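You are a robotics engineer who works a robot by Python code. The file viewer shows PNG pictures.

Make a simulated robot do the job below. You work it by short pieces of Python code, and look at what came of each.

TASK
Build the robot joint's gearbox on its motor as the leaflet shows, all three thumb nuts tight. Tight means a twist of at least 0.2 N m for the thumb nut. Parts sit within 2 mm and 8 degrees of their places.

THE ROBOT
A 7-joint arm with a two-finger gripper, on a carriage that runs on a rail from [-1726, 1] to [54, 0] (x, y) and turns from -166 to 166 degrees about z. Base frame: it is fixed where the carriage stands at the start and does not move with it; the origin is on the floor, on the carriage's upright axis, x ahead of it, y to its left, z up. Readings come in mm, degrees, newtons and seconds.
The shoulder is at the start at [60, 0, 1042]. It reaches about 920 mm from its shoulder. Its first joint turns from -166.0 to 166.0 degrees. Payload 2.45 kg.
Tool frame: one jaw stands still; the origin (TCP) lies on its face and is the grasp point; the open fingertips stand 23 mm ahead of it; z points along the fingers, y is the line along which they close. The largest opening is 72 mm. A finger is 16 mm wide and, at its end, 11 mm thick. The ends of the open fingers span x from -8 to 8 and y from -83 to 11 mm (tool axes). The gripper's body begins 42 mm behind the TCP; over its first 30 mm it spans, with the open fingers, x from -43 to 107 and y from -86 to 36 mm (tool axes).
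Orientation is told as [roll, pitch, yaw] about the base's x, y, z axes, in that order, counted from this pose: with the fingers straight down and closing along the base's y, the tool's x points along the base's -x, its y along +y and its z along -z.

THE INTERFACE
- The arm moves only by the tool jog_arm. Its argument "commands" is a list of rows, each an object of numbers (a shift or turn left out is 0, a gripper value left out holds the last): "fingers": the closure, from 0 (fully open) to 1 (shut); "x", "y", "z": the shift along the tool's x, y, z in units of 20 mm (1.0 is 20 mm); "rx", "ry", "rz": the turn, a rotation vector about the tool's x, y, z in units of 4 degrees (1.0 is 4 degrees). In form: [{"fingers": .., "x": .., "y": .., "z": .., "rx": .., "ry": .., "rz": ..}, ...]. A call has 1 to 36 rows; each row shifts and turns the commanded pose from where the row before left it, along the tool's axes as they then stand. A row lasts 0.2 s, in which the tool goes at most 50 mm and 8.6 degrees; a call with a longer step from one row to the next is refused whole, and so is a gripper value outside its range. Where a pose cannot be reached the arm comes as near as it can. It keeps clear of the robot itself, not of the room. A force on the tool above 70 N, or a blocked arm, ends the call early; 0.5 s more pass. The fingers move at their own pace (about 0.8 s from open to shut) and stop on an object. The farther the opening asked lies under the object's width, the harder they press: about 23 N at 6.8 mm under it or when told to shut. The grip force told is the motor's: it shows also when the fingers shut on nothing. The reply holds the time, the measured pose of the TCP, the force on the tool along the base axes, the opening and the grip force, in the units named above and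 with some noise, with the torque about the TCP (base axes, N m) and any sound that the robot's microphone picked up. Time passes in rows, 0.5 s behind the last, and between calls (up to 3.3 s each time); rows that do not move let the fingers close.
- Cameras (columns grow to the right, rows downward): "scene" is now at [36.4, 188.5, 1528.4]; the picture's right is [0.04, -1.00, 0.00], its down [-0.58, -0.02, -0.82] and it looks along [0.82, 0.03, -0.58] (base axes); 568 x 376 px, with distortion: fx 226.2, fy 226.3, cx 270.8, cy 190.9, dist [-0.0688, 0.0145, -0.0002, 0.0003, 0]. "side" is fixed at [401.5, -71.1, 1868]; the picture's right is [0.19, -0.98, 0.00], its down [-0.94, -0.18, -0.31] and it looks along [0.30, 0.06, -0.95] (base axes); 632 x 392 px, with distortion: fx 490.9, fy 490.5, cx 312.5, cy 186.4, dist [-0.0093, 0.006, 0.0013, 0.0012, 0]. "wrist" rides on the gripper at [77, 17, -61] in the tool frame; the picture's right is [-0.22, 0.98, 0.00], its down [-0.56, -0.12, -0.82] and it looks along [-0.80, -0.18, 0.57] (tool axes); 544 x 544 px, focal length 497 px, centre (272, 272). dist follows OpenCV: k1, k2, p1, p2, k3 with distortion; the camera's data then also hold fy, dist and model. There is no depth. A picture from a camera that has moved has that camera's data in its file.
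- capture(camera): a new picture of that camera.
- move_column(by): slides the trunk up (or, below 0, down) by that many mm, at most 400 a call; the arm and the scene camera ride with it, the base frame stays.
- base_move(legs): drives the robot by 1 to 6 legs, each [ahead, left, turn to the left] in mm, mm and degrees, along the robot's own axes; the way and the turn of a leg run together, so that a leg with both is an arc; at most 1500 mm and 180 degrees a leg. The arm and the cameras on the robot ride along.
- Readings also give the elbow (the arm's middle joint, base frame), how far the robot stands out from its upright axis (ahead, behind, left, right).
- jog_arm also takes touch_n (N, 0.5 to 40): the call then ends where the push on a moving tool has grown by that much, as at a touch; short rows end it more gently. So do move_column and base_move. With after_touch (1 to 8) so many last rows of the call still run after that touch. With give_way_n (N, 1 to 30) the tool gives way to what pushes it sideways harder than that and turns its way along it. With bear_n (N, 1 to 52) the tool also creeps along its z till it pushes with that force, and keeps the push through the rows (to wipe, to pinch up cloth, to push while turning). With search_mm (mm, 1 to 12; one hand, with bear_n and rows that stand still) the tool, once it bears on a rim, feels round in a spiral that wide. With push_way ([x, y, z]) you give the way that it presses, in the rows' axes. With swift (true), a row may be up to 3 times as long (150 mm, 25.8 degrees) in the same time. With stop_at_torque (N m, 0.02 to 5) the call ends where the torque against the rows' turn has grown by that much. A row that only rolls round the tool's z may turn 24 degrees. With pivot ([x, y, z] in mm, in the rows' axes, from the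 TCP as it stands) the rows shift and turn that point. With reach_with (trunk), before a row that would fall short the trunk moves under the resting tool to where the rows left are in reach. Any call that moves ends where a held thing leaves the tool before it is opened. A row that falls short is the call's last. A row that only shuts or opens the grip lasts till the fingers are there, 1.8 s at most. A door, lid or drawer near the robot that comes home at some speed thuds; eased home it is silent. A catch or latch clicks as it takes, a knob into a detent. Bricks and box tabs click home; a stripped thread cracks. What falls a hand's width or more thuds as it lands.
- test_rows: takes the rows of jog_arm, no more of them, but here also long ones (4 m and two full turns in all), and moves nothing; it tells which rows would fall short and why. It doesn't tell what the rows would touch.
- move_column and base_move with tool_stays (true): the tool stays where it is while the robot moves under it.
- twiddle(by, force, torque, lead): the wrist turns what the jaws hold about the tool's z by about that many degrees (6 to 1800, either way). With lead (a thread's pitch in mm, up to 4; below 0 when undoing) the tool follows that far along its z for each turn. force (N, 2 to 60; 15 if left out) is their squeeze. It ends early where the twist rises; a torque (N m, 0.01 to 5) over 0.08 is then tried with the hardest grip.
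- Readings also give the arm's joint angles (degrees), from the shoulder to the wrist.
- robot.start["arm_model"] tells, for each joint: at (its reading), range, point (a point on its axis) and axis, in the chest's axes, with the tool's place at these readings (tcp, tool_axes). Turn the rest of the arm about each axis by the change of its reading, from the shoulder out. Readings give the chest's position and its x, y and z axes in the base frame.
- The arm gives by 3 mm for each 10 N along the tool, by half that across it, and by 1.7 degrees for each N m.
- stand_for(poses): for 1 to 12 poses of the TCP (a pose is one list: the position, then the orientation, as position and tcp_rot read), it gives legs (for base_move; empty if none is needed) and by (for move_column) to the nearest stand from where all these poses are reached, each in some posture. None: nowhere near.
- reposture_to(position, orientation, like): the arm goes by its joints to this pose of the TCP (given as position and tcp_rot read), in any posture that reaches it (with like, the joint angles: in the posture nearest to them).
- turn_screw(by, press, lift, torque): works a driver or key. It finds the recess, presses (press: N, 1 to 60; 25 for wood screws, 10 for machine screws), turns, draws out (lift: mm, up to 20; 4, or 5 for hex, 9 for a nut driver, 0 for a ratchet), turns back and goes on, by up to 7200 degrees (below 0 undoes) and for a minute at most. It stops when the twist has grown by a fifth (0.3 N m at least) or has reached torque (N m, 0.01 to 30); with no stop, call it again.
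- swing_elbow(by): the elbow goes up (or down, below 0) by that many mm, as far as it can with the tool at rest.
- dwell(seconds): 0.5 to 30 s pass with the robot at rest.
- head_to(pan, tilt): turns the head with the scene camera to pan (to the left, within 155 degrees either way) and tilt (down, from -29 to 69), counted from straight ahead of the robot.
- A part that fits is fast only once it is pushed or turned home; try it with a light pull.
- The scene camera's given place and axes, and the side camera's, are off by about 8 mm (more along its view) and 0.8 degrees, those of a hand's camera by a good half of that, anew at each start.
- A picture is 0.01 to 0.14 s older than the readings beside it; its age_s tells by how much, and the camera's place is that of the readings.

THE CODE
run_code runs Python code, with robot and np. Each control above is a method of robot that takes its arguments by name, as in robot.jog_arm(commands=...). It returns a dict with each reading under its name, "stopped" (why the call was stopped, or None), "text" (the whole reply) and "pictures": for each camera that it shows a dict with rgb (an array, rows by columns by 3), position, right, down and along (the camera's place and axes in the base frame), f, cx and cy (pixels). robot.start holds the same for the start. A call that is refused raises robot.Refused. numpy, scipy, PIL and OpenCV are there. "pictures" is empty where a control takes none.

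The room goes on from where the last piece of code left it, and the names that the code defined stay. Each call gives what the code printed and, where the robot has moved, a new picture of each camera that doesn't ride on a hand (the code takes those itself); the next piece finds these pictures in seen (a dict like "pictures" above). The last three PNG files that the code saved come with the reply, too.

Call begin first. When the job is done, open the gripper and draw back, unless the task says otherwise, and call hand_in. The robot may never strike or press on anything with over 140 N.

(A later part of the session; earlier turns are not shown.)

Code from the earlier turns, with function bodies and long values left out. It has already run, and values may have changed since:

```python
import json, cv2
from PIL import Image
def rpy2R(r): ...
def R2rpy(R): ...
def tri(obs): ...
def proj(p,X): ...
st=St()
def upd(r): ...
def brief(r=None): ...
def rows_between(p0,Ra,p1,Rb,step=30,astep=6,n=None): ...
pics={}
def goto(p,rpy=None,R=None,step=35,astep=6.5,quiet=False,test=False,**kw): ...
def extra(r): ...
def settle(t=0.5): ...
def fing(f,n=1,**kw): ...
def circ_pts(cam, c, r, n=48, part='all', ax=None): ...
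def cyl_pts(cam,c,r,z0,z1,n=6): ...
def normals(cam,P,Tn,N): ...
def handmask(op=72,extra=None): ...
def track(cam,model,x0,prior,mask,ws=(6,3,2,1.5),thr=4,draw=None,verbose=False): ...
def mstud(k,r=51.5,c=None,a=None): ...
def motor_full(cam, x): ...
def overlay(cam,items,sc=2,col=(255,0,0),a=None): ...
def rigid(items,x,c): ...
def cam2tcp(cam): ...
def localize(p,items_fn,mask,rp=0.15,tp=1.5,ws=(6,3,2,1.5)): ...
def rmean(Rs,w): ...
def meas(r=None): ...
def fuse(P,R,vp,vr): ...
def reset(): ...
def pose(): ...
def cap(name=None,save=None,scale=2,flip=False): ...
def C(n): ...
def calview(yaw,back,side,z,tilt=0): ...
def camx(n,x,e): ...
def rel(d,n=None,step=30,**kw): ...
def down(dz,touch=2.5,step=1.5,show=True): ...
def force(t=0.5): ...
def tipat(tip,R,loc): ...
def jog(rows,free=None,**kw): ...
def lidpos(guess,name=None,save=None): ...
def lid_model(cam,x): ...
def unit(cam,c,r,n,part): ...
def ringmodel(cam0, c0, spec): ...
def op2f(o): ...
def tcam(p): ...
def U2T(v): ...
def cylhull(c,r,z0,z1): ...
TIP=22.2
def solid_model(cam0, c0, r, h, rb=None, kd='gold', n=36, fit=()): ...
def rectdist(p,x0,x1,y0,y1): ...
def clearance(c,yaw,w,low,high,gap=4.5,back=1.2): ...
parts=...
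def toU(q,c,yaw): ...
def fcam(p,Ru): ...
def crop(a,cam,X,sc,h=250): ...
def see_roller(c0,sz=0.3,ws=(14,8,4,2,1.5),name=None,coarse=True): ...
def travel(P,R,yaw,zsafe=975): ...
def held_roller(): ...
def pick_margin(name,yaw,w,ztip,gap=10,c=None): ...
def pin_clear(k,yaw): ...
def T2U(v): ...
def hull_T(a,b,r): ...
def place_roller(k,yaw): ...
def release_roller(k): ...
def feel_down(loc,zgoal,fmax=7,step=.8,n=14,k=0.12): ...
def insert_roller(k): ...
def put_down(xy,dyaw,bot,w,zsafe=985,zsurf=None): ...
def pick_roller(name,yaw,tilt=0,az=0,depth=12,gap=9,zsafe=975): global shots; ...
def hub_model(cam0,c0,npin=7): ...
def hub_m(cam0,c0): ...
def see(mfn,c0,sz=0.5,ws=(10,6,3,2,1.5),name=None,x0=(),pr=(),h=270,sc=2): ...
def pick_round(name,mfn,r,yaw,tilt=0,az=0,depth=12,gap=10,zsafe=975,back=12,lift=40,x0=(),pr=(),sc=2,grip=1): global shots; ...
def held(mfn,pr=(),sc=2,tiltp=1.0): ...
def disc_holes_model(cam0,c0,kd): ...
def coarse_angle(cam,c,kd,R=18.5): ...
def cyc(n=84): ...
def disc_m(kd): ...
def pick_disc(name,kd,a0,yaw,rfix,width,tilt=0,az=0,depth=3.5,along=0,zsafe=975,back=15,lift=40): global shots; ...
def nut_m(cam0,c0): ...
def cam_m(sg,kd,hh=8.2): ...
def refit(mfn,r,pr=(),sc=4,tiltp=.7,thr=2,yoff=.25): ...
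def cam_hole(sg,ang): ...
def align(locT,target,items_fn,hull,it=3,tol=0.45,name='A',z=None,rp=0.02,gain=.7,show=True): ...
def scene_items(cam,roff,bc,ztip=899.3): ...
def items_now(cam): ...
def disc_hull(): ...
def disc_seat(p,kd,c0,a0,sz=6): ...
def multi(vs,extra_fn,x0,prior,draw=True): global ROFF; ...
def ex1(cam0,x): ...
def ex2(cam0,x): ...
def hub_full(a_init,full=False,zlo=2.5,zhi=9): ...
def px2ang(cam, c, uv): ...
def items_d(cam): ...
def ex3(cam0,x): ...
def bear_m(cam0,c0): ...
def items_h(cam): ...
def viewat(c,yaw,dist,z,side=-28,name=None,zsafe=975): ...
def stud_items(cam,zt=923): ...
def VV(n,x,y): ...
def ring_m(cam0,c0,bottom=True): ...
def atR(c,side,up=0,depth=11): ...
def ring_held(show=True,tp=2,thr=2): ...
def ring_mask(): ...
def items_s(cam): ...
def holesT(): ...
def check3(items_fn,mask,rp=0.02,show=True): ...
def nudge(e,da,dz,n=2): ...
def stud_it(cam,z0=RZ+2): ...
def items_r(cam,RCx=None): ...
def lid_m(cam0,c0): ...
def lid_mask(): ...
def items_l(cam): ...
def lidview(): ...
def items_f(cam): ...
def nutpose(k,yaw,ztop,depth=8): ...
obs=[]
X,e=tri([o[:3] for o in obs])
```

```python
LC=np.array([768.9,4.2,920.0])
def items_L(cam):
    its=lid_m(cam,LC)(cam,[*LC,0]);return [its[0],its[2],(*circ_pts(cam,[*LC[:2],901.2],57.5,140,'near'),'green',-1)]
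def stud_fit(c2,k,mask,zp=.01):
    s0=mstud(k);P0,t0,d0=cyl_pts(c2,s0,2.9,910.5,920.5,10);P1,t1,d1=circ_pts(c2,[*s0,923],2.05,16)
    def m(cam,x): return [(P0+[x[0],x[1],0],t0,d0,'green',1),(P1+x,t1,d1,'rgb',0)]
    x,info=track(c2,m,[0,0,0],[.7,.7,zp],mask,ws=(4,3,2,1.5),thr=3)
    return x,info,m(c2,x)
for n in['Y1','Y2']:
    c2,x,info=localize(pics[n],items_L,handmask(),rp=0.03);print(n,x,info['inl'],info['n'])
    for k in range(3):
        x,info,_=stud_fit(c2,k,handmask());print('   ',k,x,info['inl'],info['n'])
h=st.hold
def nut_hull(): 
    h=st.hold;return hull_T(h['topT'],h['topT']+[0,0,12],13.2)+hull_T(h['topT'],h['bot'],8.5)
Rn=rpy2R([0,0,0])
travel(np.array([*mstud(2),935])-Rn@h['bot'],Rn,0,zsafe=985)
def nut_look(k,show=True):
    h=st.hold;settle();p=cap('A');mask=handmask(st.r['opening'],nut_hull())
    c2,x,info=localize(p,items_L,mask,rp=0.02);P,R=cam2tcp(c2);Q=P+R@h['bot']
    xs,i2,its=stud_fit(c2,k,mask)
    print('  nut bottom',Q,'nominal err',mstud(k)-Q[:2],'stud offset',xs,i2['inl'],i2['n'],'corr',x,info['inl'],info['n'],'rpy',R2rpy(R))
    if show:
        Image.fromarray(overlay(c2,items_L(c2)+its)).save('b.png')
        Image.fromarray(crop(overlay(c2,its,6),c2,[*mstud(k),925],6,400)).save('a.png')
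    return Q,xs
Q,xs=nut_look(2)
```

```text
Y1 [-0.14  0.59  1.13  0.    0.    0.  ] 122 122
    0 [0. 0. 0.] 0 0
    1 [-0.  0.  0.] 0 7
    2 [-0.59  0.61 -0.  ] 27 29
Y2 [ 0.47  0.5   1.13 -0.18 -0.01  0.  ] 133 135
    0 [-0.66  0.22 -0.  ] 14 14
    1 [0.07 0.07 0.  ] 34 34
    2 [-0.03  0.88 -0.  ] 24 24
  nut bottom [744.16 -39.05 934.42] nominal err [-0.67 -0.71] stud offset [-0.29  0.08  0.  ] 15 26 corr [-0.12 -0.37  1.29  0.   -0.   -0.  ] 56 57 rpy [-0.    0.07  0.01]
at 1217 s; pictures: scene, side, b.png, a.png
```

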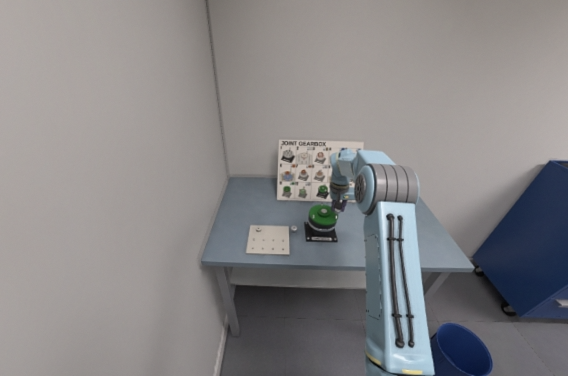

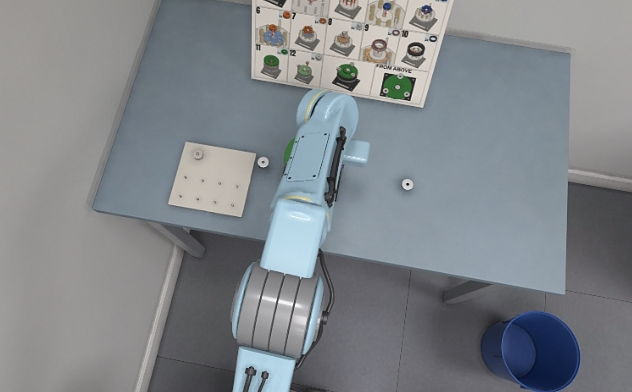

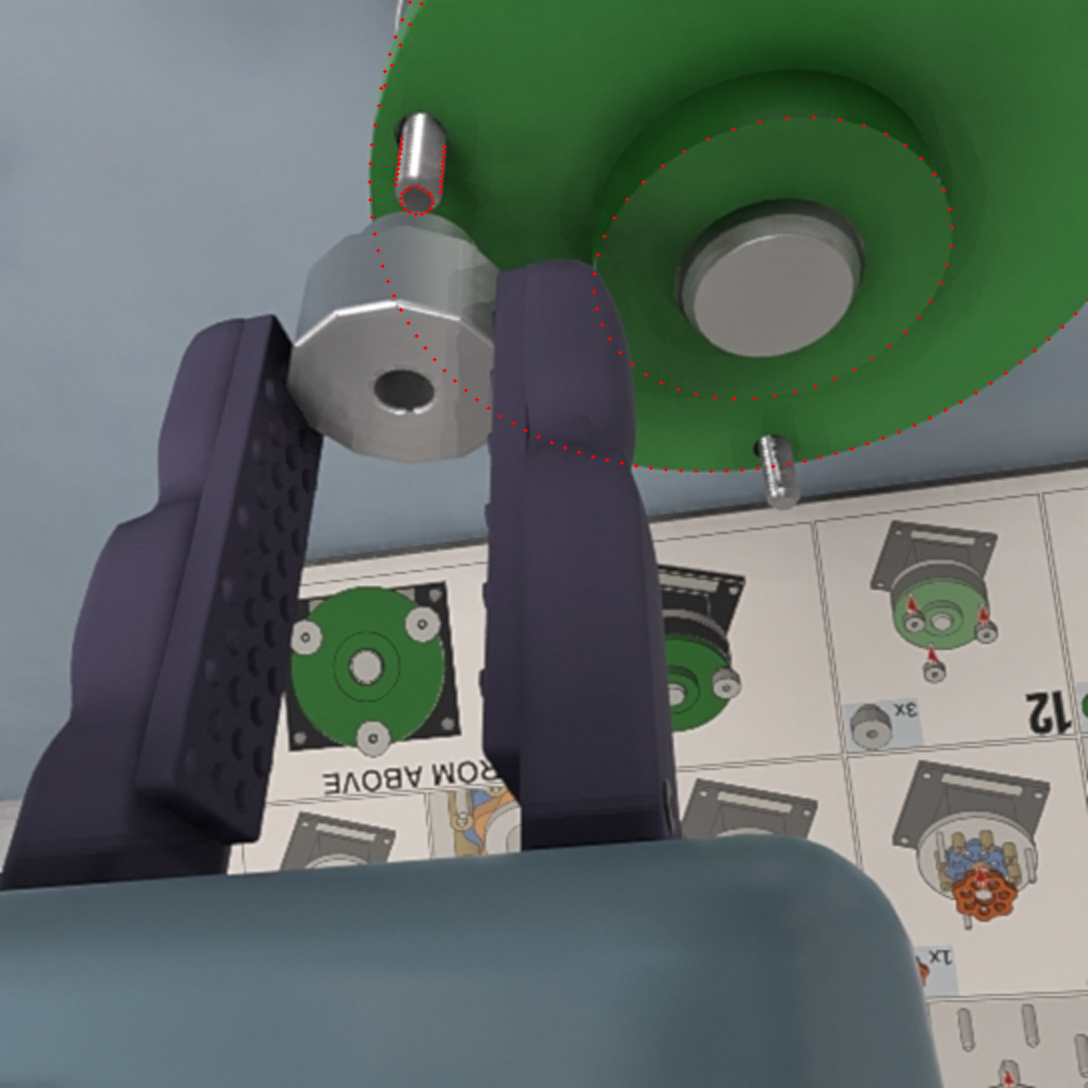

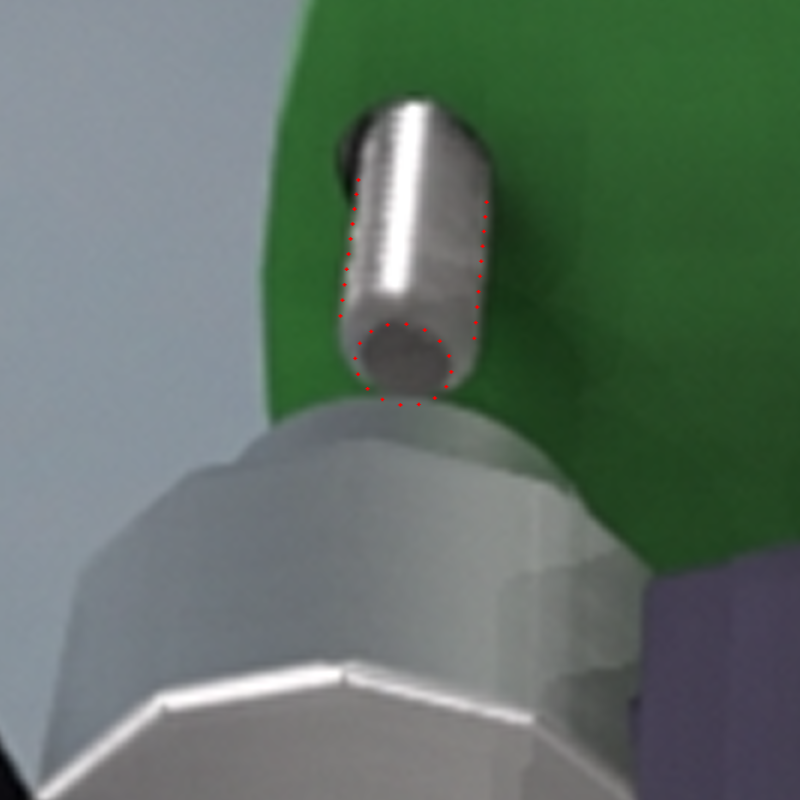

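```python
SO={0:np.array([-.4,.2]),1:np.array([-.1,.1]),2:np.array([-.4,.35])}
def nut_align(k,z,it=3):
    h=st.hold
    for i in range(it):
        Q,xs=nut_look(k,show=(True));e=mstud(k)+SO[k]-Q[:2];st.P=Q-st.R@h['bot'];print('    err',e)
        if (np.linalg.norm(e)<.4 and abs(Q[2]-z)<1) or i==it-1: break
        g=1 if abs(Q[2]-z)>3 else .7
        rel([g*e[0],g*e[1],z-Q[2]],n=2,free=True)
    return Q,e
Q,e=nut_align(2,924.5,4)
print(force())
r=down(6,touch=2.5,step=.5);print(force(),st.r['torque'])
Q,xs=nut_look(2)
```

```text
nut bottom [744.14 -39.06 934.43] nominal err [-0.66 -0.7 ] stud offset [-0.3   0.09  0.  ] 15 24 corr [-0.11 -0.37  1.3   0.   -0.   -0.  ] 56 58 rpy [-0.    0.07  0.  ]
    err [-1.06 -0.35]
  nut bottom [743.37 -39.98 924.07] nominal err [0.12 0.22] stud offset [0.1  0.32 0.  ] 2 2 corr [-0.04  0.68  0.84 -0.   -0.    0.  ] 53 54 rpy [-0.02  0.05  0.01]
    err [-0.28  0.57]
  nut bottom [743.39 -39.99 924.17] nominal err [0.09 0.23] stud offset [0.1  0.31 0.  ] 2 2 corr [ 0.    0.56  0.77 -0.    0.    0.  ] 54 55 rpy [-0.02  0.05  0.01]
    err [-0.31  0.58]
  nut bottom [742.32 -39.01 924.15] nominal err [ 1.17 -0.75] stud offset [0. 0. 0.] 0 0 corr [ 0.97 -0.38  0.63 -0.   -0.   -0.  ] 51 52 rpy [ 0.    0.07 -0.01]
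    err [ 0.77 -0.4 ]
[ 0.45  0.11 -0.22]
t 1223.9 pos [742.2, -27.2, 955.1] rot [0.1, 0.2, -0.1] F [-0.1, 0.1, -0.6] T [0.02, 0.0, 0.01] open 23.0 ff 23.6  
[ 0.12 -0.51 -0.02] [0.01, -0.04, 0.02]
  nut bottom [742.55 -39.24 918.66] nominal err [ 0.94 -0.52] stud offset [0. 0. 0.] 0 0 corr [-0.1  -0.01  0.42 -0.   -0.    0.  ] 55 55 rpy [-0.01  0.09  0.01]
at 1225 s; pictures: scene, side, b.png, a.png
```

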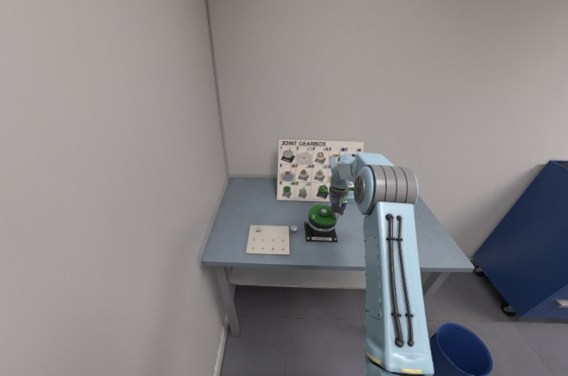

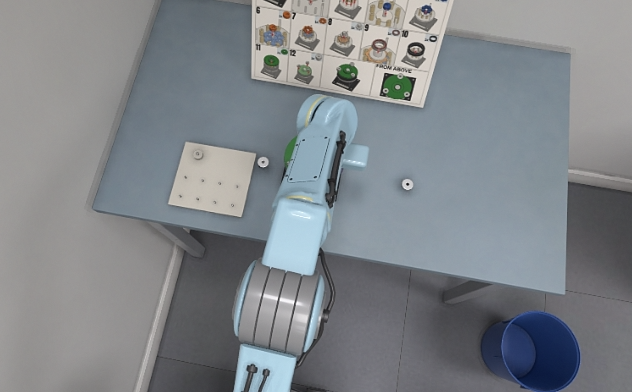

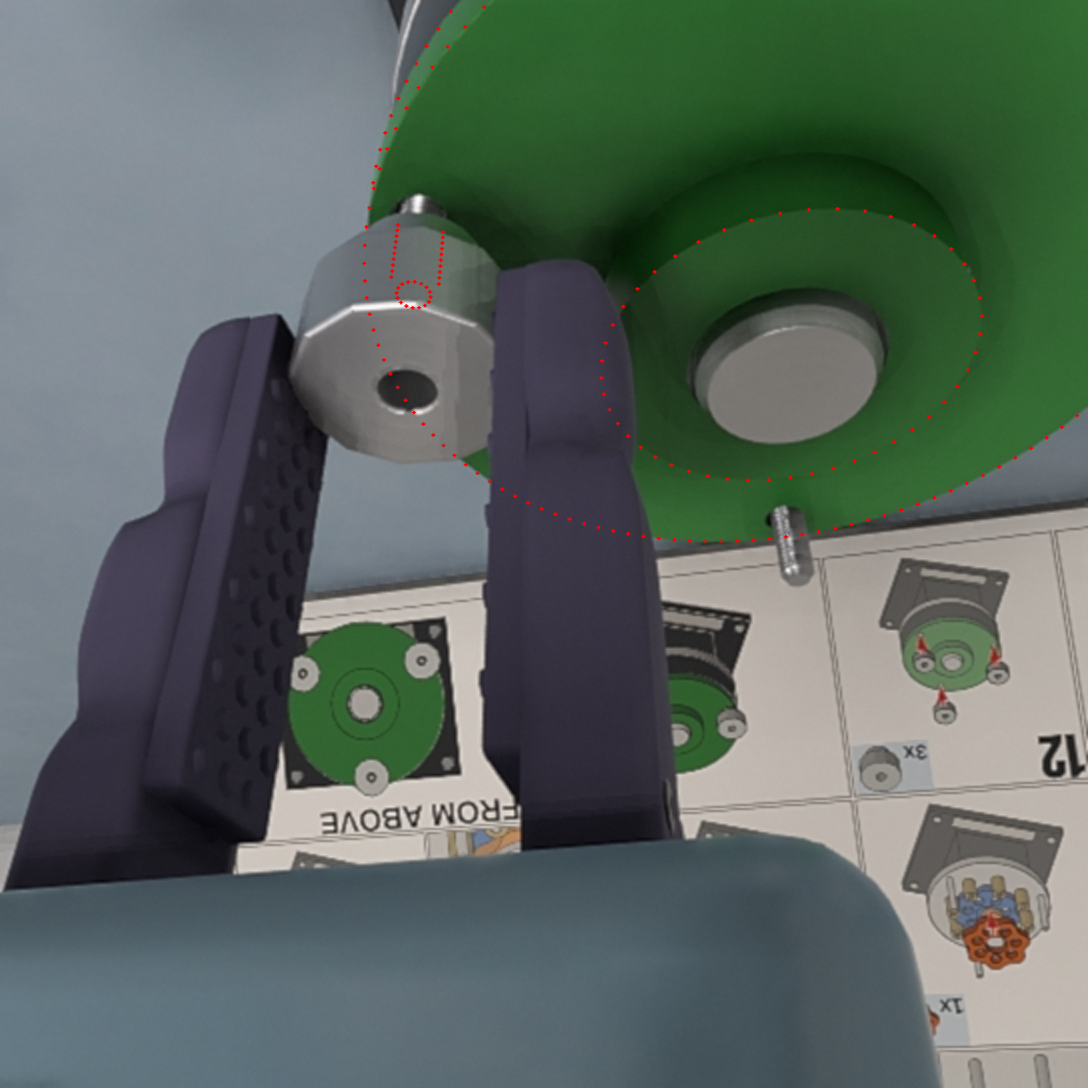

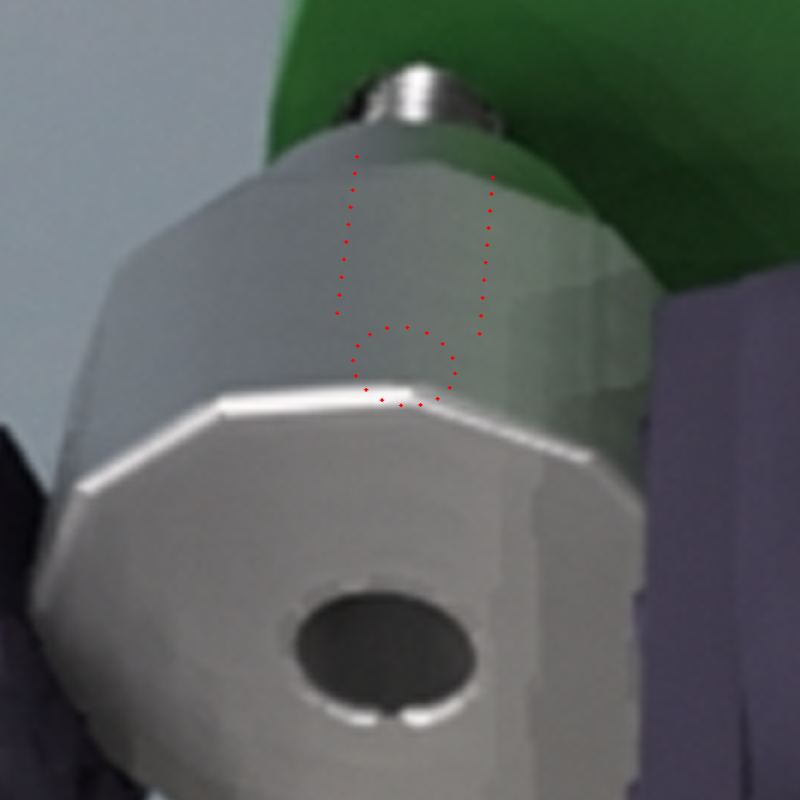

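```python
rel([0.4,0,0],n=1,free=True)
r=down(8,touch=3,step=.5);print(force(),st.r['torque'])
Q,xs=nut_look(2)
refit(nut_m,12.5,pr=[20],sc=5,yoff=1.0)
```

```text
t 1229.0 pos [743.5, -27.2, 948.9] rot [0.0, 0.2, -0.1] F [0.4, -0.2, -0.2] T [-0.02, -0.01, -0.01] open 23.0 ff 22.9 STOP stopped in row 16: the force on the tool changed by as much as was asked; the commanded pose now lies on the row's line, as far along as the tool got
   >> stopped in row 16: the force on the tool changed by as much as was asked; the commanded pose now lies on the row's line, as far along as the tool got
[-0.05 -0.48  0.18] [-0.03, -0.03, 0.0]
  nut bottom [743.08 -39.77 913.06] nominal err [0.4  0.01] stud offset [0. 0. 0.] 0 0 corr [-0.    0.48  0.63  0.    0.01  0.  ] 51 51 rpy [-0.03  0.13 -0.02]
  held [-0.14 -0.08 -0.01 -0.26  0.44 -5.99] 53 / 54 top [  0.08 -11.58  14.52] open 23.0
at 1231 s; pictures: scene, side, b.png, a.png
```

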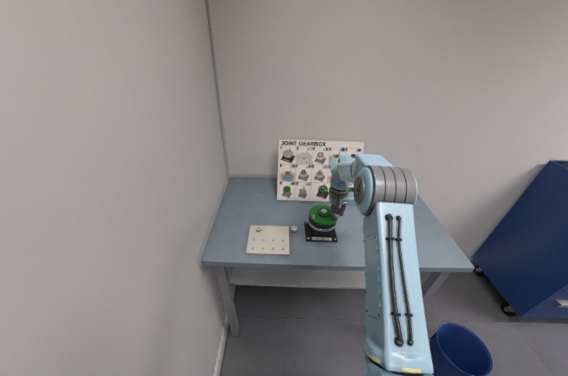

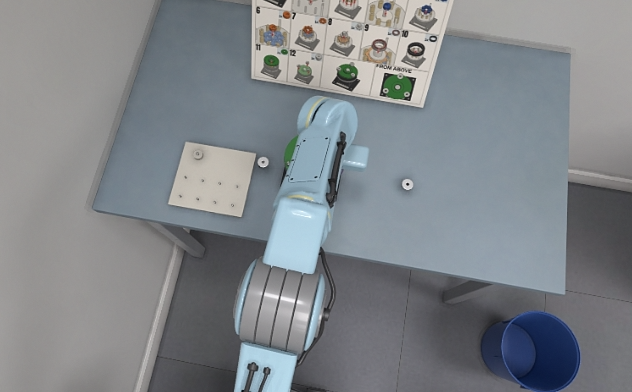

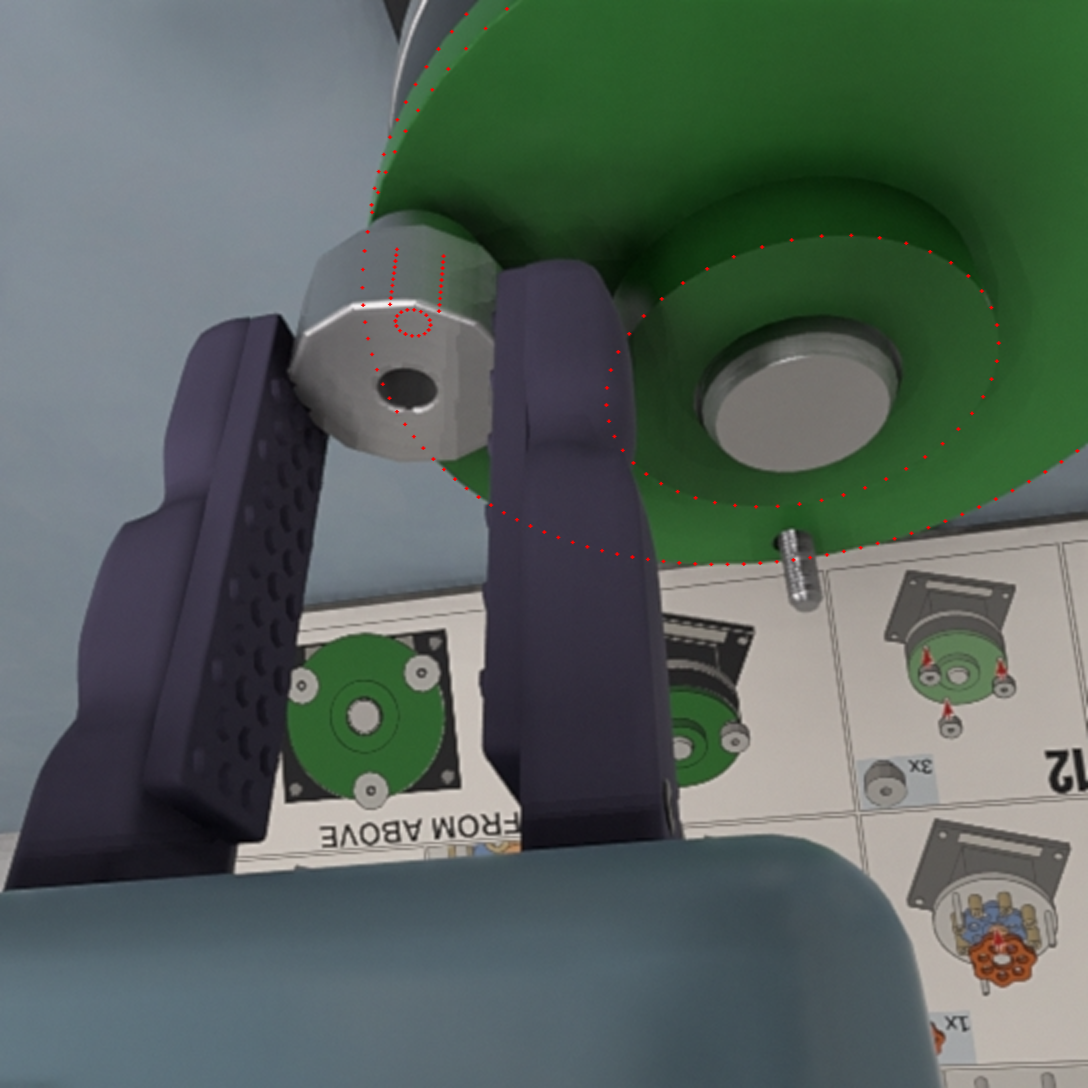

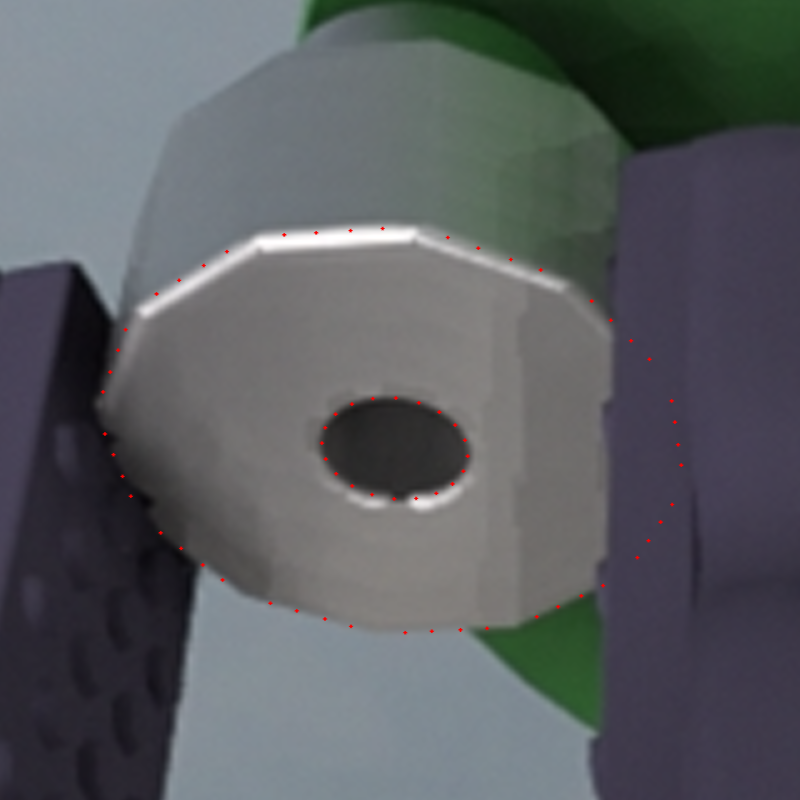

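```python
rel([0,0,-1.0],n=2,free=True);print(force())
r=upd(robot.twiddle(by=360,force=15,torque=0.3,lead=1));print(r['text']);reset()
print(st.P,R2rpy(st.R))
cap('a','b.png',1.6)
```

```text
[ 0.02 -2.24  2.22]
t: 1260.0
position: [731.0, -43.4, 948.0]
tcp_rot: [1.9, 0.0, 83.0]
wrist_force: [0.2, 0.5, 0.9]
torque: [0.04, 0.03, -0.01]
opening: 24.9
finger_force: 22.8
joint angles: [-25.6, 92.2, -112.5, 72.2, 38.9, 146.9, 172.7]
elbow: [494.7, 142.2, 1023.9]
trunk travel left (down, up): [-508.0, 82.0]
robot x, y, heading: [48.6, -2.7, 0.0]
stands out: [762.0, 1987.0, 229.0, 219.0]
chest position: [51.6, -0.3, 1021.6]
chest axes: [[1.0, 0.0, 0.0], [0.0, 1.0, 0.0], [0.0, 0.0, 1.0]]
head pan, tilt: [2.3, 35.3]
fingers rolled: 263.0
strokes: 5
stopped: the arm has no room for the strokes
[731.32 -43.13 947.74] [ 1.93 -0.03 83.07]
at 1260 s; pictures: scene, side, b.png
```

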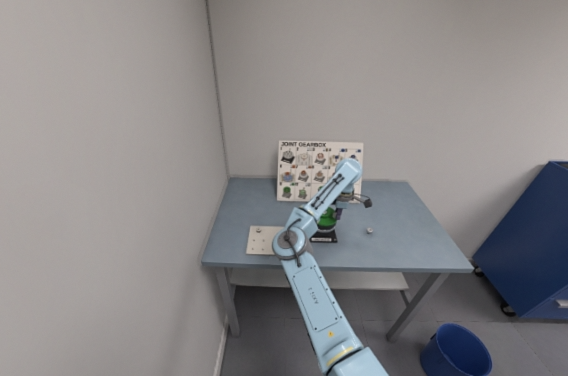

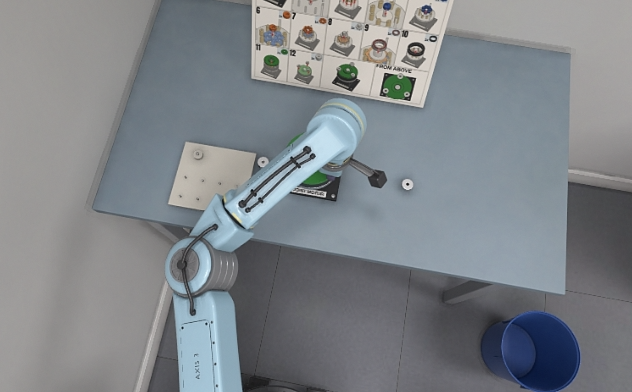

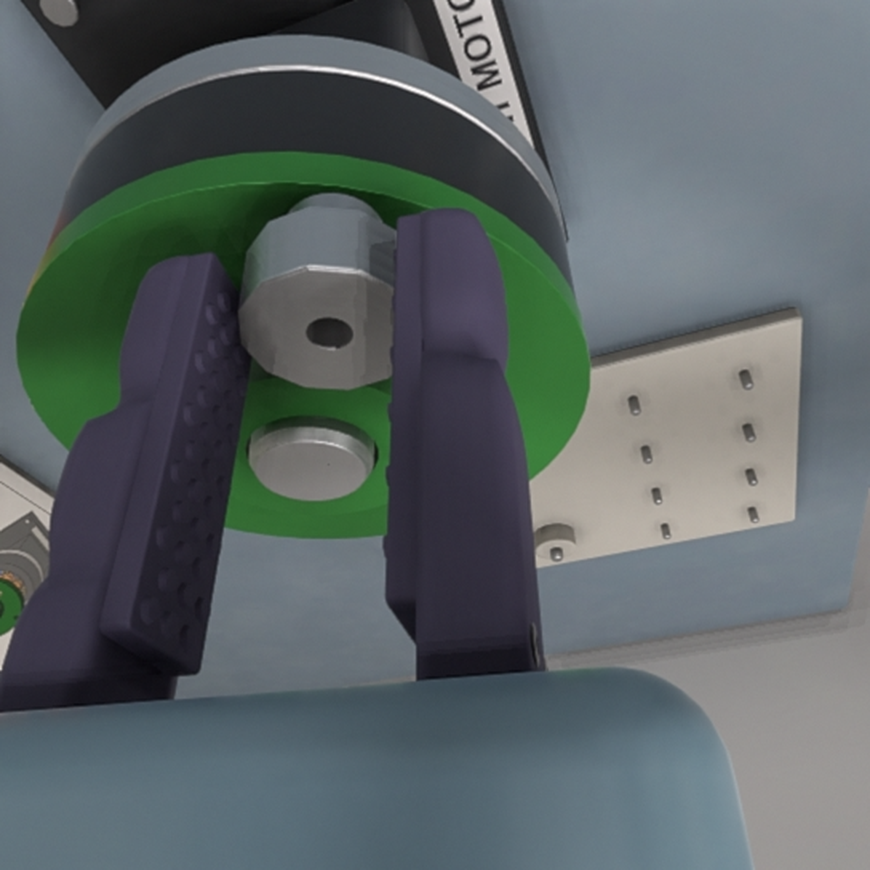

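```python
st.yaw=83;st.f=1
print(pics['A']['q']);print([(j['range']) for j in robot.start['arm_model']['joints']] if 'joints' in robot.start['arm_model'] else robot.start['arm_model'])
fing(op2f(33),3);brief();rel(st.R[:,1]*3.5,n=2);r=rel([0,0,35],step=8);brief();extra(r);print(r['joint angles'],r['elbow'])
for n in['V2','V3','V9','V8','R2']: print(n,R2rpy(pics[n]['tcp'][1]),pics[n]['q'])
```

```text
[3.7, 48.9, 2.3, 70.3, -21.9, 71.7, -21.1]
{'at': [25.75, 1.48, -4.63, 121.71, -18.07, 66.65, -48.65], 'range': [[-164.0, 164.0], [-84.0, 118.0], [-147.0, 147.0], [2.0, 147.0], [-164.0, 164.0], [-164.0, 164.0], [-172.0, 172.0]], 'point': [[60.0, 0.0, -168.4], [60.0, 0.0, 0.0], [62.8, -1.4, 121.7], [102.4, -23.9, 404.8], [195.4, -78.4, 380.0], [354.4, -171.9, 259.4], [354.4, -171.9, 189.4]], 'axis': [[0.0, 0.0, -1.0], [0.4344, 0.9007, 0.0], [0.0232, -0.0112, 0.9997], [0.5057, 0.8627, -0.0021], [0.7215, -0.4242, -0.5473], [0.6501, 0.572, -0.5003], [0.0, -0.0001, -1.0]], 'slides': [False, False, False, False, False, False, False], 'tcp': [354.4, -171.9, 77.8], 'tool_axes': [[-1.0, 0.0001, 0.0], [0.0001, 1.0, -0.0001], [0.0, -0.0001, -1.0]]}
t 1261.0 pos [730.6, -43.4, 948.0] rot [2.1, 0.1, 82.8] F [-1.6, 1.0, -0.7] T [0.02, 0.02, 0.06] open 32.4 ff 0.1  
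t 1263.1 pos [728.0, -43.0, 984.0] rot [2.0, -0.1, 82.9] F [0.4, -0.1, -0.5] T [0.0, 0.0, 0.0] open 32.4 ff 0.0  
[-25.8, 87.7, -111.2, 71.2, 34.0, 147.2, 172.1] [491.0, 144.5, 1050.8]
V2 [  0.   0. -75.] [-8.9, 55.9, -13.7, 48.3, -15.6, 91.7, 46.1]
V3 [ 0.  0. 45.] [7.3, 43.7, 13.4, 73.4, -31.4, 75.4, -59.3]
V9 [ 0.  0. 55.] [11.9, 45.3, 17.6, 76.4, -34.0, 71.0, -66.7]
V8 [  0.   0. -65.] [-9.5, 53.2, -9.6, 58.5, -15.2, 81.7, 42.3]
R2 [   0.    0. -100.] [22.9, 80.9, -19.1, 13.2, -14.2, 104.6, 39.9]
at 1263 s; pictures: scene, side
```

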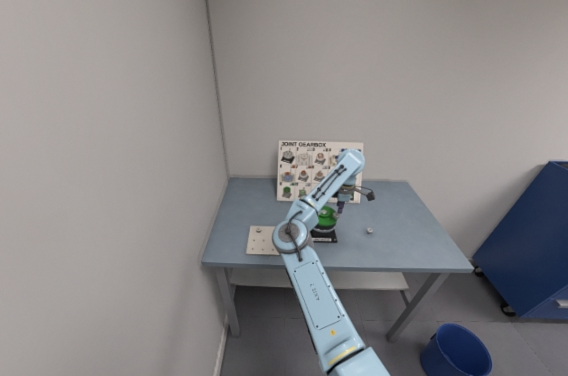

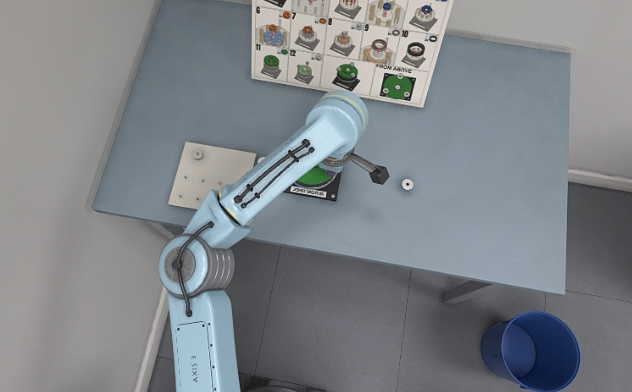

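```python
st.yaw=-277
c=np.array([*mstud(2),1000.])
for yaw in(-230,-180,-130,-80):
    R=rpy2R([0,0,yaw]);r=goto(c+R[:,1]*16,R=R,quiet=True);st.yaw=yaw;print(yaw,r['joint angles'],r['elbow'],r['tcp_rot'])
r=upd(robot.swing_elbow(by=200));print(r['text']);reset()
```

```text
-230 [-26.9, 79.8, -101.1, 70.2, 36.4, 130.4, 137.7] [482.8, 145.9, 1100.0] [0.4, 0.2, 129.8]
-180 [-25.5, 73.9, -89.9, 66.8, 35.2, 118.2, 97.8] [479.3, 134.4, 1140.6] [0.3, 0.1, -179.7]
-130 [-23.3, 67.5, -76.6, 62.7, 29.4, 108.1, 59.0] [472.0, 115.1, 1172.1] [0.2, 0.0, -130.1]
-80 [-21.5, 61.9, -63.4, 61.7, 22.3, 99.6, 18.6] [467.4, 104.3, 1196.2] [0.2, 0.2, -80.3]
t: 1272.9
position: [759.1, -37.2, 1001.2]
tcp_rot: [0.2, 0.1, -80.4]
wrist_force: [0.3, -1.6, 0.2]
torque: [0.0, 0.0, -0.02]
opening: 32.4
finger_force: 0.0
joint angles: [-7.2, 50.7, -23.0, 61.8, -5.4, 83.9, 42.1]
elbow: [447.0, 26.5, 1253.3]
out of reach, approached as far as the arm can: row 1
trunk travel left (down, up): [-508.0, 82.0]
robot x, y, heading: [48.6, -2.7, 0.0]
stands out: [771.0, 1987.0, 229.0, 218.0]
chest position: [51.8, 0.1, 1025.1]
chest axes: [[1.0, 0.0, 0.0], [0.0, 1.0, -0.0001], [0.0, 0.0001, 1.0]]
head pan, tilt: [2.3, 35.3]
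at 1273 s; pictures: scene, side
```

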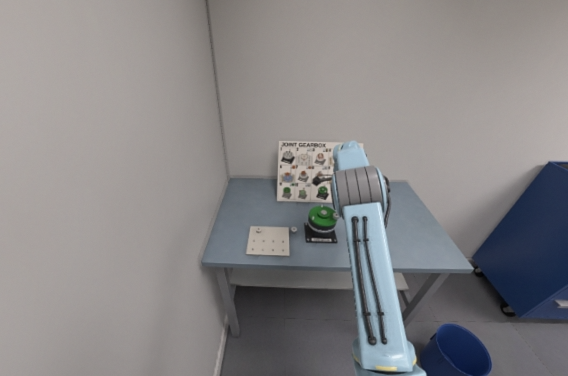

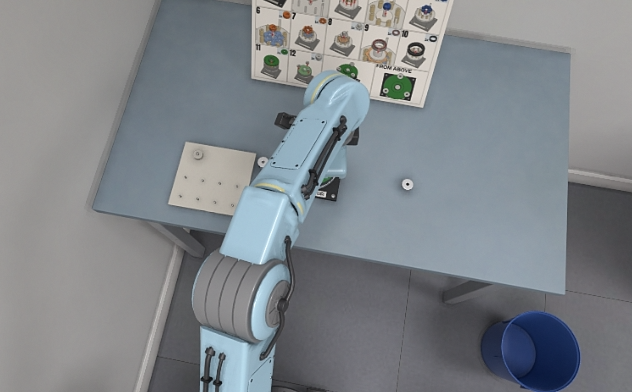

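```python
def nut_meas(k,z0,ang0=None,show=True,name='A',hand=None):
    settle();p=cap(name);mask=handmask(st.r['opening']);s=np.array([*(mstud(k)+SO[k]),z0])
    cam=C(p);mk=mask.copy()
    for kk,zz in nutz.items():
        P=np.array([[*(mstud(kk)+14*np.array([np.cos(a),np.sin(a)])),z] for a in np.linspace(0,6.3,24) for z in(909,zz+1)])
        if ((P-cam['position'])@cam['along']).min()>10: cv2.fillConvexPoly(mk,cv2.convexHull(proj(cam,P).astype(np.int32)),1)
    c2,x,info=localize(p,items_L,mk,rp=0.02);m=nut_m(c2,s);best=None
    for a0 in (0,10,20):
        xn,i2=track(c2,m,[*s,a0],[.15,.15,2,15],mask,ws=(8,5,3,2,1.5),thr=3)
        if best is None or i2['inl']>best[1]['inl']: best=(xn,i2)
    xn,i2=best;P,R=cam2tcp(c2)
    print('  nut',k,xn,i2['inl'],i2['n'],'loc',x[:3],info['inl'],info['n'],'in tool',R.T@(xn[:3]-P))
    if show: Image.fromarray(overlay(c2,items_L(c2)+m(c2,xn))).save('b.png')
    return xn,P,R
nutz={2:933.5}
fing(op2f(45));R=rpy2R([0,0,30]);travel(np.array([*mstud(2),965.])+R[:,1]*22,R,30,zsafe=990);print(st.r['joint angles'])
xn,P_,R_=nut_meas(2,933)
```

```text
[4.1, 46.4, 4.0, 72.6, -23.4, 72.2, -50.0]
  nut 2 [742.8  -39.55 933.62   2.48] 67 67 loc [-0.07 -0.48  0.98] 102 102 in tool [  0.85 -21.85  30.54]
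at 1279 s; pictures: scene, side, b.png
```

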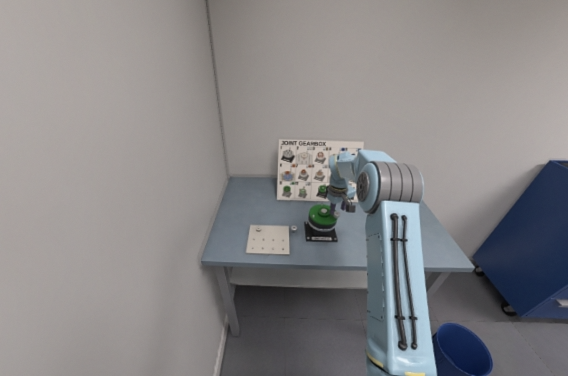

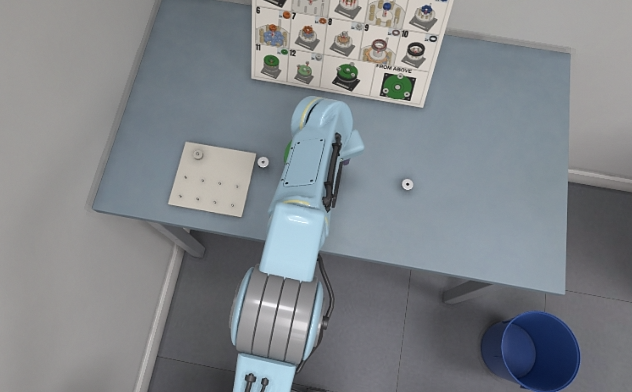

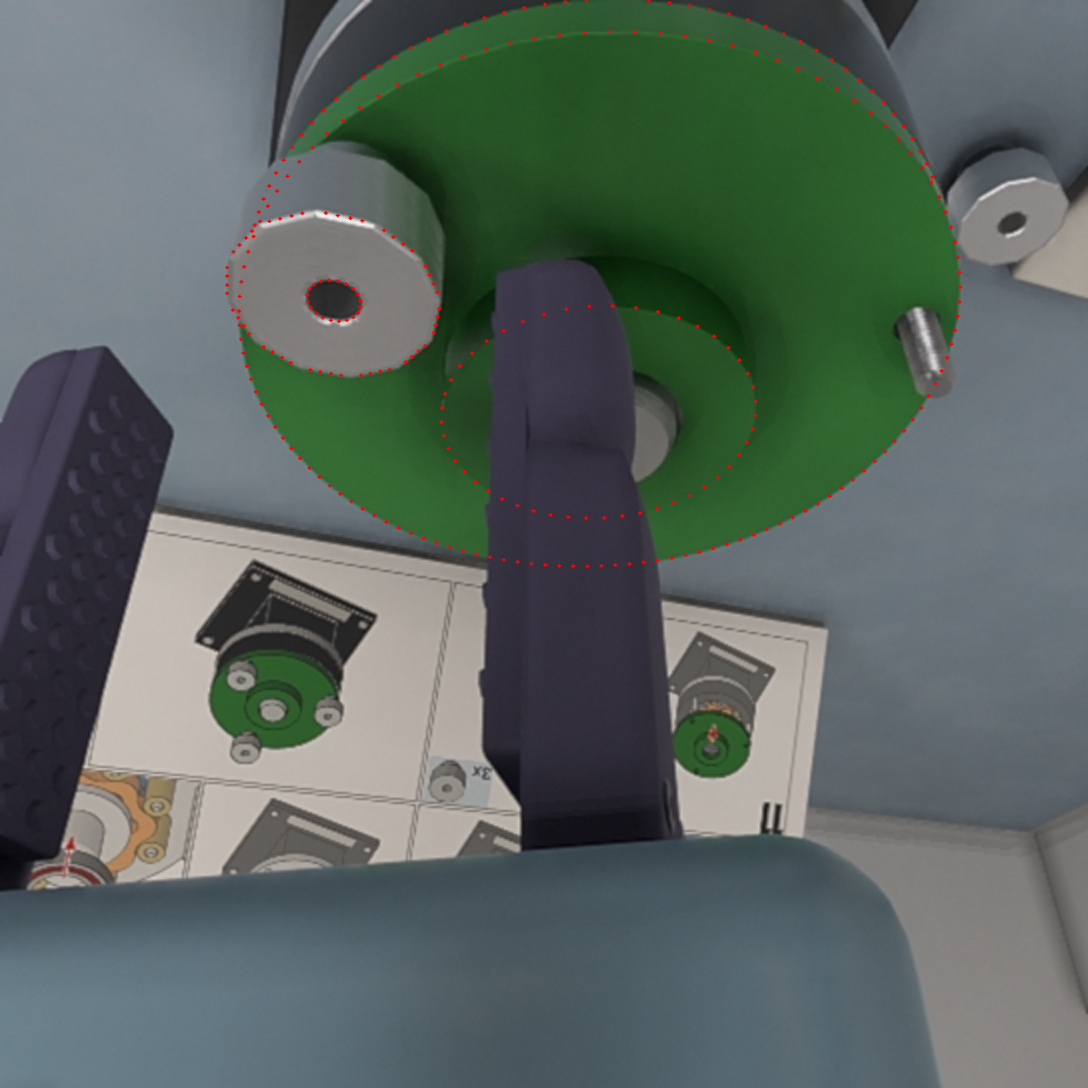

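```python
def arc(c,y0,y1,rad,z0,z1,astep=7.5,**kw):
    n=int(np.ceil(abs(y1-y0)/astep));rows=[];P,R=pose()
    for i in range(1,n+1):
        R1=rpy2R([0,0,y0+(y1-y0)*i/n]);P1=np.array([c[0],c[1],z0+(z1-z0)*i/n])+R1[:,1]*rad
        rows+=rows_between(P,R,P1,R1,n=1);P,R=P1,R1
    r=jog(rows,**kw)
    if r['stopped'] or 'out of reach' in r['text']:
        y=R2rpy(st.R)[2];st.yaw=y+360*np.round(((y0+y1)/2-y)/360)
    else: st.yaw=y1
    return r
def axis_torque(n=1):
    out=[]
    for i in range(n):
        r=settle();F=np.array(r['mean force']);d=st.R[:,1]*0.012
        out.append(r['torque'][2]+d[0]*F[1]-d[1]*F[0])
    return np.mean(out),F
def stroke(k,zt,ya=75,yb=-105,stop=0.15,depth=8):
    c=mstud(k)+SO[k];z=zt-depth+TIP
    fing(op2f(33),1)
    R=st.R.copy();goto(np.array([*c,st.P[2]])+R[:,1]*16.3,R=R,quiet=True,step=3)
    if abs(st.yaw-ya)>1: r=arc(c,st.yaw,ya,16.3,st.P[2],z,astep=8.2)
    R=rpy2R([0,0,ya]);goto(np.array([*c,z])+R[:,1]*12.2,R=R,quiet=True,step=2.5)
    fing(1,1);fing(1,2);o=st.r['opening'];F=st.r['wrist_force']
    r=arc(c,ya,yb,12.0,z,z-(ya-yb)/360,stop_at_torque=stop,free=None)
    T,F2=axis_torque()
    print('stroke to yaw %.0f'%st.yaw,'open',o,r['opening'],'F',F,F2,'T %.3f'%T,'z %.1f'%r['position'][2],'q7',r['joint angles'][6],r['stopped'] or '');extra(r)
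    return r
st.P=P_.copy()
R=rpy2R([0,0,30]);fing(op2f(35));goto(np.array([*(mstud(2)+SO[2]),933.6-8+TIP])+R[:,1]*17,R=R,step=3,touch_n=3)
zt=933.6
for i in range(2):
    r=stroke(2,zt);zt-=.5
    if r['stopped']: break
fing(op2f(33),1);rel(st.R[:,1]*4.3,n=2)
xn,P_,R_=nut_meas(2,zt)
```

```text
t 1280.8 pos [735.4, -25.1, 948.9] rot [0.1, 0.1, 30.3] F [0.2, 0.4, -1.1] T [0.02, 0.04, 0.02] open 34.7 ff 0.2  
stroke to yaw -105 open 24.9 24.9 F [3.1, -0.3, 1.0] [ 3.42 -1.81  0.71] T -0.000 z 948.5 q7 63.6 
stroke to yaw -105 open 24.8 24.8 F [1.8, -0.6, -0.6] [ 2.85  0.3  -0.21] T 0.042 z 945.9 q7 64.1 
  nut 2 [742.04 -41.21 930.06   4.22] 42 48 loc [0.29 0.22 0.88] 37 37 in tool [ -1.57 -16.72  16.03]
at 1310 s; pictures: scene, side, b.png
```

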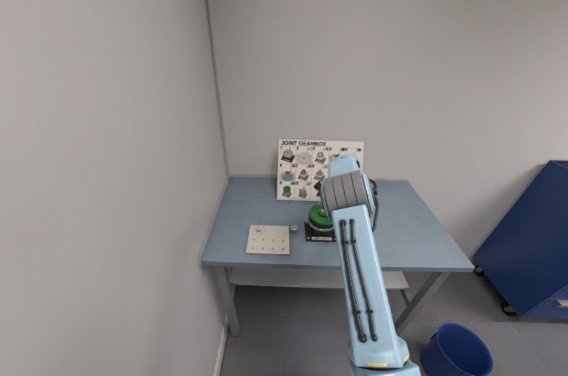

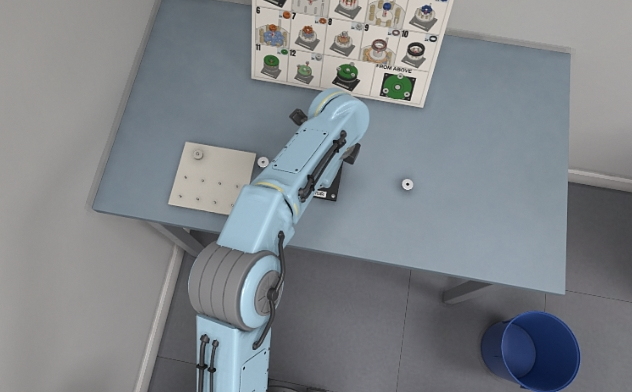

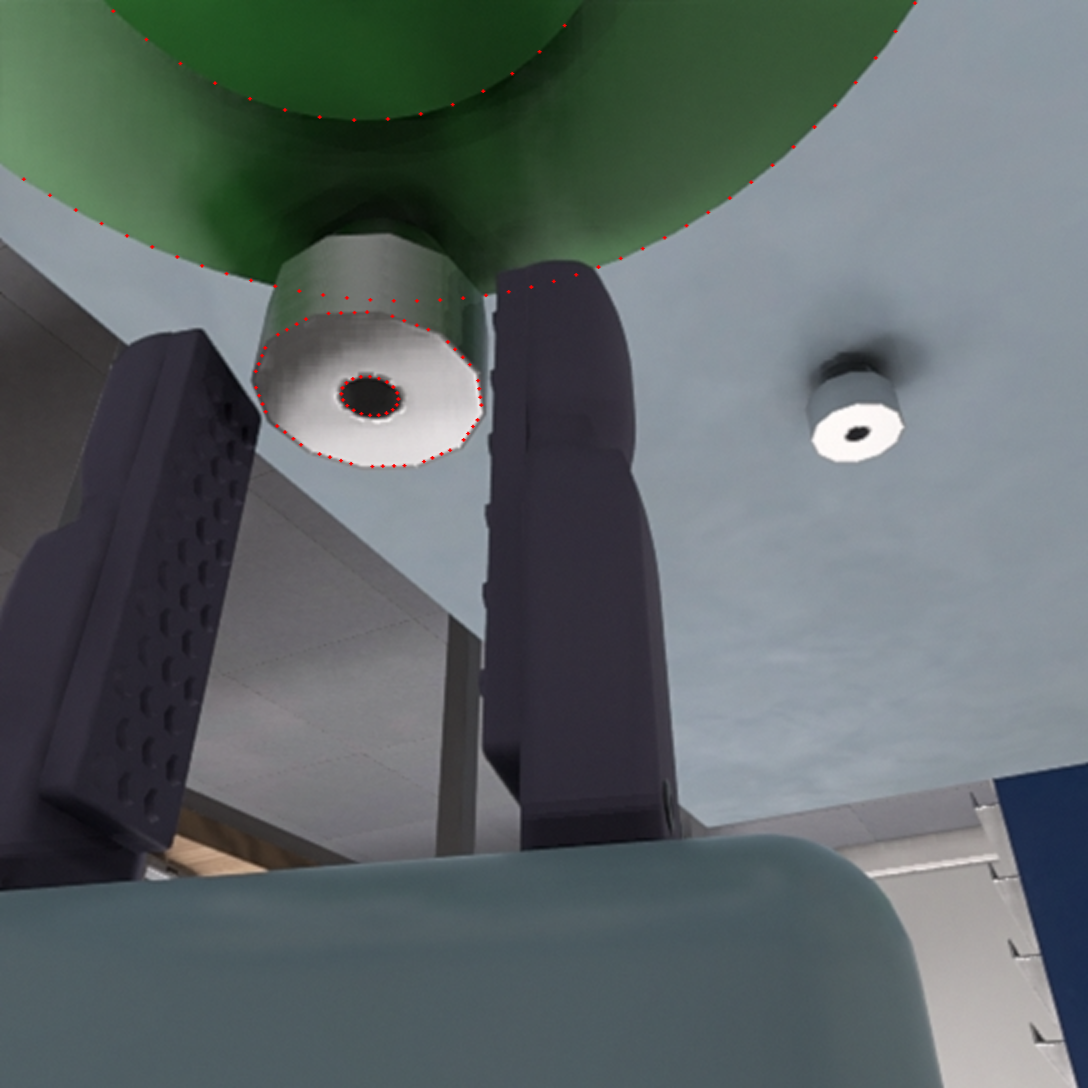

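```python
def stroke(k,zt,ya=75,yb=-105,stop=0.15,depth=8,off=(0,0),look=True):
    c=mstud(k)+SO[k]+off;z=zt-depth+TIP
    if st.f>op2f(32): fing(op2f(33),1)
    R=st.R.copy();goto(np.array([*c,st.P[2]])+R[:,1]*16.3,R=R,quiet=True,step=3)
    if abs(st.yaw-ya)>1: r=arc(c,st.yaw,ya,16.3,st.P[2],z,astep=8.2)
    if look:
        xn,P_,R_=nut_meas(k,zt);v=xn[:3]-C('A')['position'];s=((mstud(k)+SO[k]-xn[:2])@v[:2])/(v[:2]@v[:2]);print('   top on axis %.2f'%(xn[2]+s*v[2]),'tcp z',P_[2])
    R=rpy2R([0,0,ya]);goto(np.array([*c,z])+R[:,1]*12.3,R=R,quiet=True,step=2.5)
    fing(1,1);fing(1,2);o=st.r['opening'];F=st.r['wrist_force']
    r=arc(c,ya,yb,12.2,z,z-(ya-yb)/360,stop_at_torque=stop,free=None)
    T,F2=axis_torque()
    print('stroke to yaw %.0f'%st.yaw,'open',o,r['opening'],'F',F,F2,'T %.3f'%T,'z %.1f'%r['position'][2],'q7',r['joint angles'][6],r['stopped'] or '');extra(r)
    return r
for i in range(4):
    r=stroke(2,zt,off=(.5,0));zt-=.5
    if r['stopped']: break
```

```text
nut 2 [742.7  -40.66 933.35   5.06] 50 53 loc [0.27 0.18 1.15] 85 88 in tool [  1.31 -15.21  12.54]
   top on axis 932.24 tcp z 945.9244943884589
stroke to yaw -105 open 24.6 24.6 F [-2.5, 0.2, 0.2] [-1.18 -0.83  0.16] T -0.023 z 944.9 q7 64.3 
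  nut 2 [742.69 -40.74 932.82   5.49] 49 55 loc [-0.38  0.15  1.29] 91 93 in tool [  1.23 -15.77  13.19]
   top on axis 931.65 tcp z 946.0312535128885
stroke to yaw -105 open 24.5 24.5 F [-2.9, -0.3, 0.3] [-5.44 -0.11 -0.12] T 0.032 z 945.8 q7 64.1 
  nut 2 [742.72 -40.62 932.25   4.78] 47 53 loc [-0.27  0.28  0.61] 89 91 in tool [  0.86 -14.65  12.89]
   top on axis 931.18 tcp z 945.1390754684313
stroke to yaw -105 open 24.7 24.7 F [-1.3, -0.6, -0.5] [-2.43 -0.45  0.26] T -0.053 z 944.9 q7 64.3 
  nut 2 [742.98 -40.29 931.38   6.13] 49 53 loc [-0.23 -0.11  1.36] 86 90 in tool [  0.94 -15.65  13.27]
   top on axis 930.70 tcp z 944.7010517565551
stroke to yaw -105 open 24.6 24.6 F [-2.4, 0.1, -0.3] [-5.01 -1.03  0.24] T 0.063 z 944.8 q7 64.6
at 1366 s; pictures: scene, side, b.png
```

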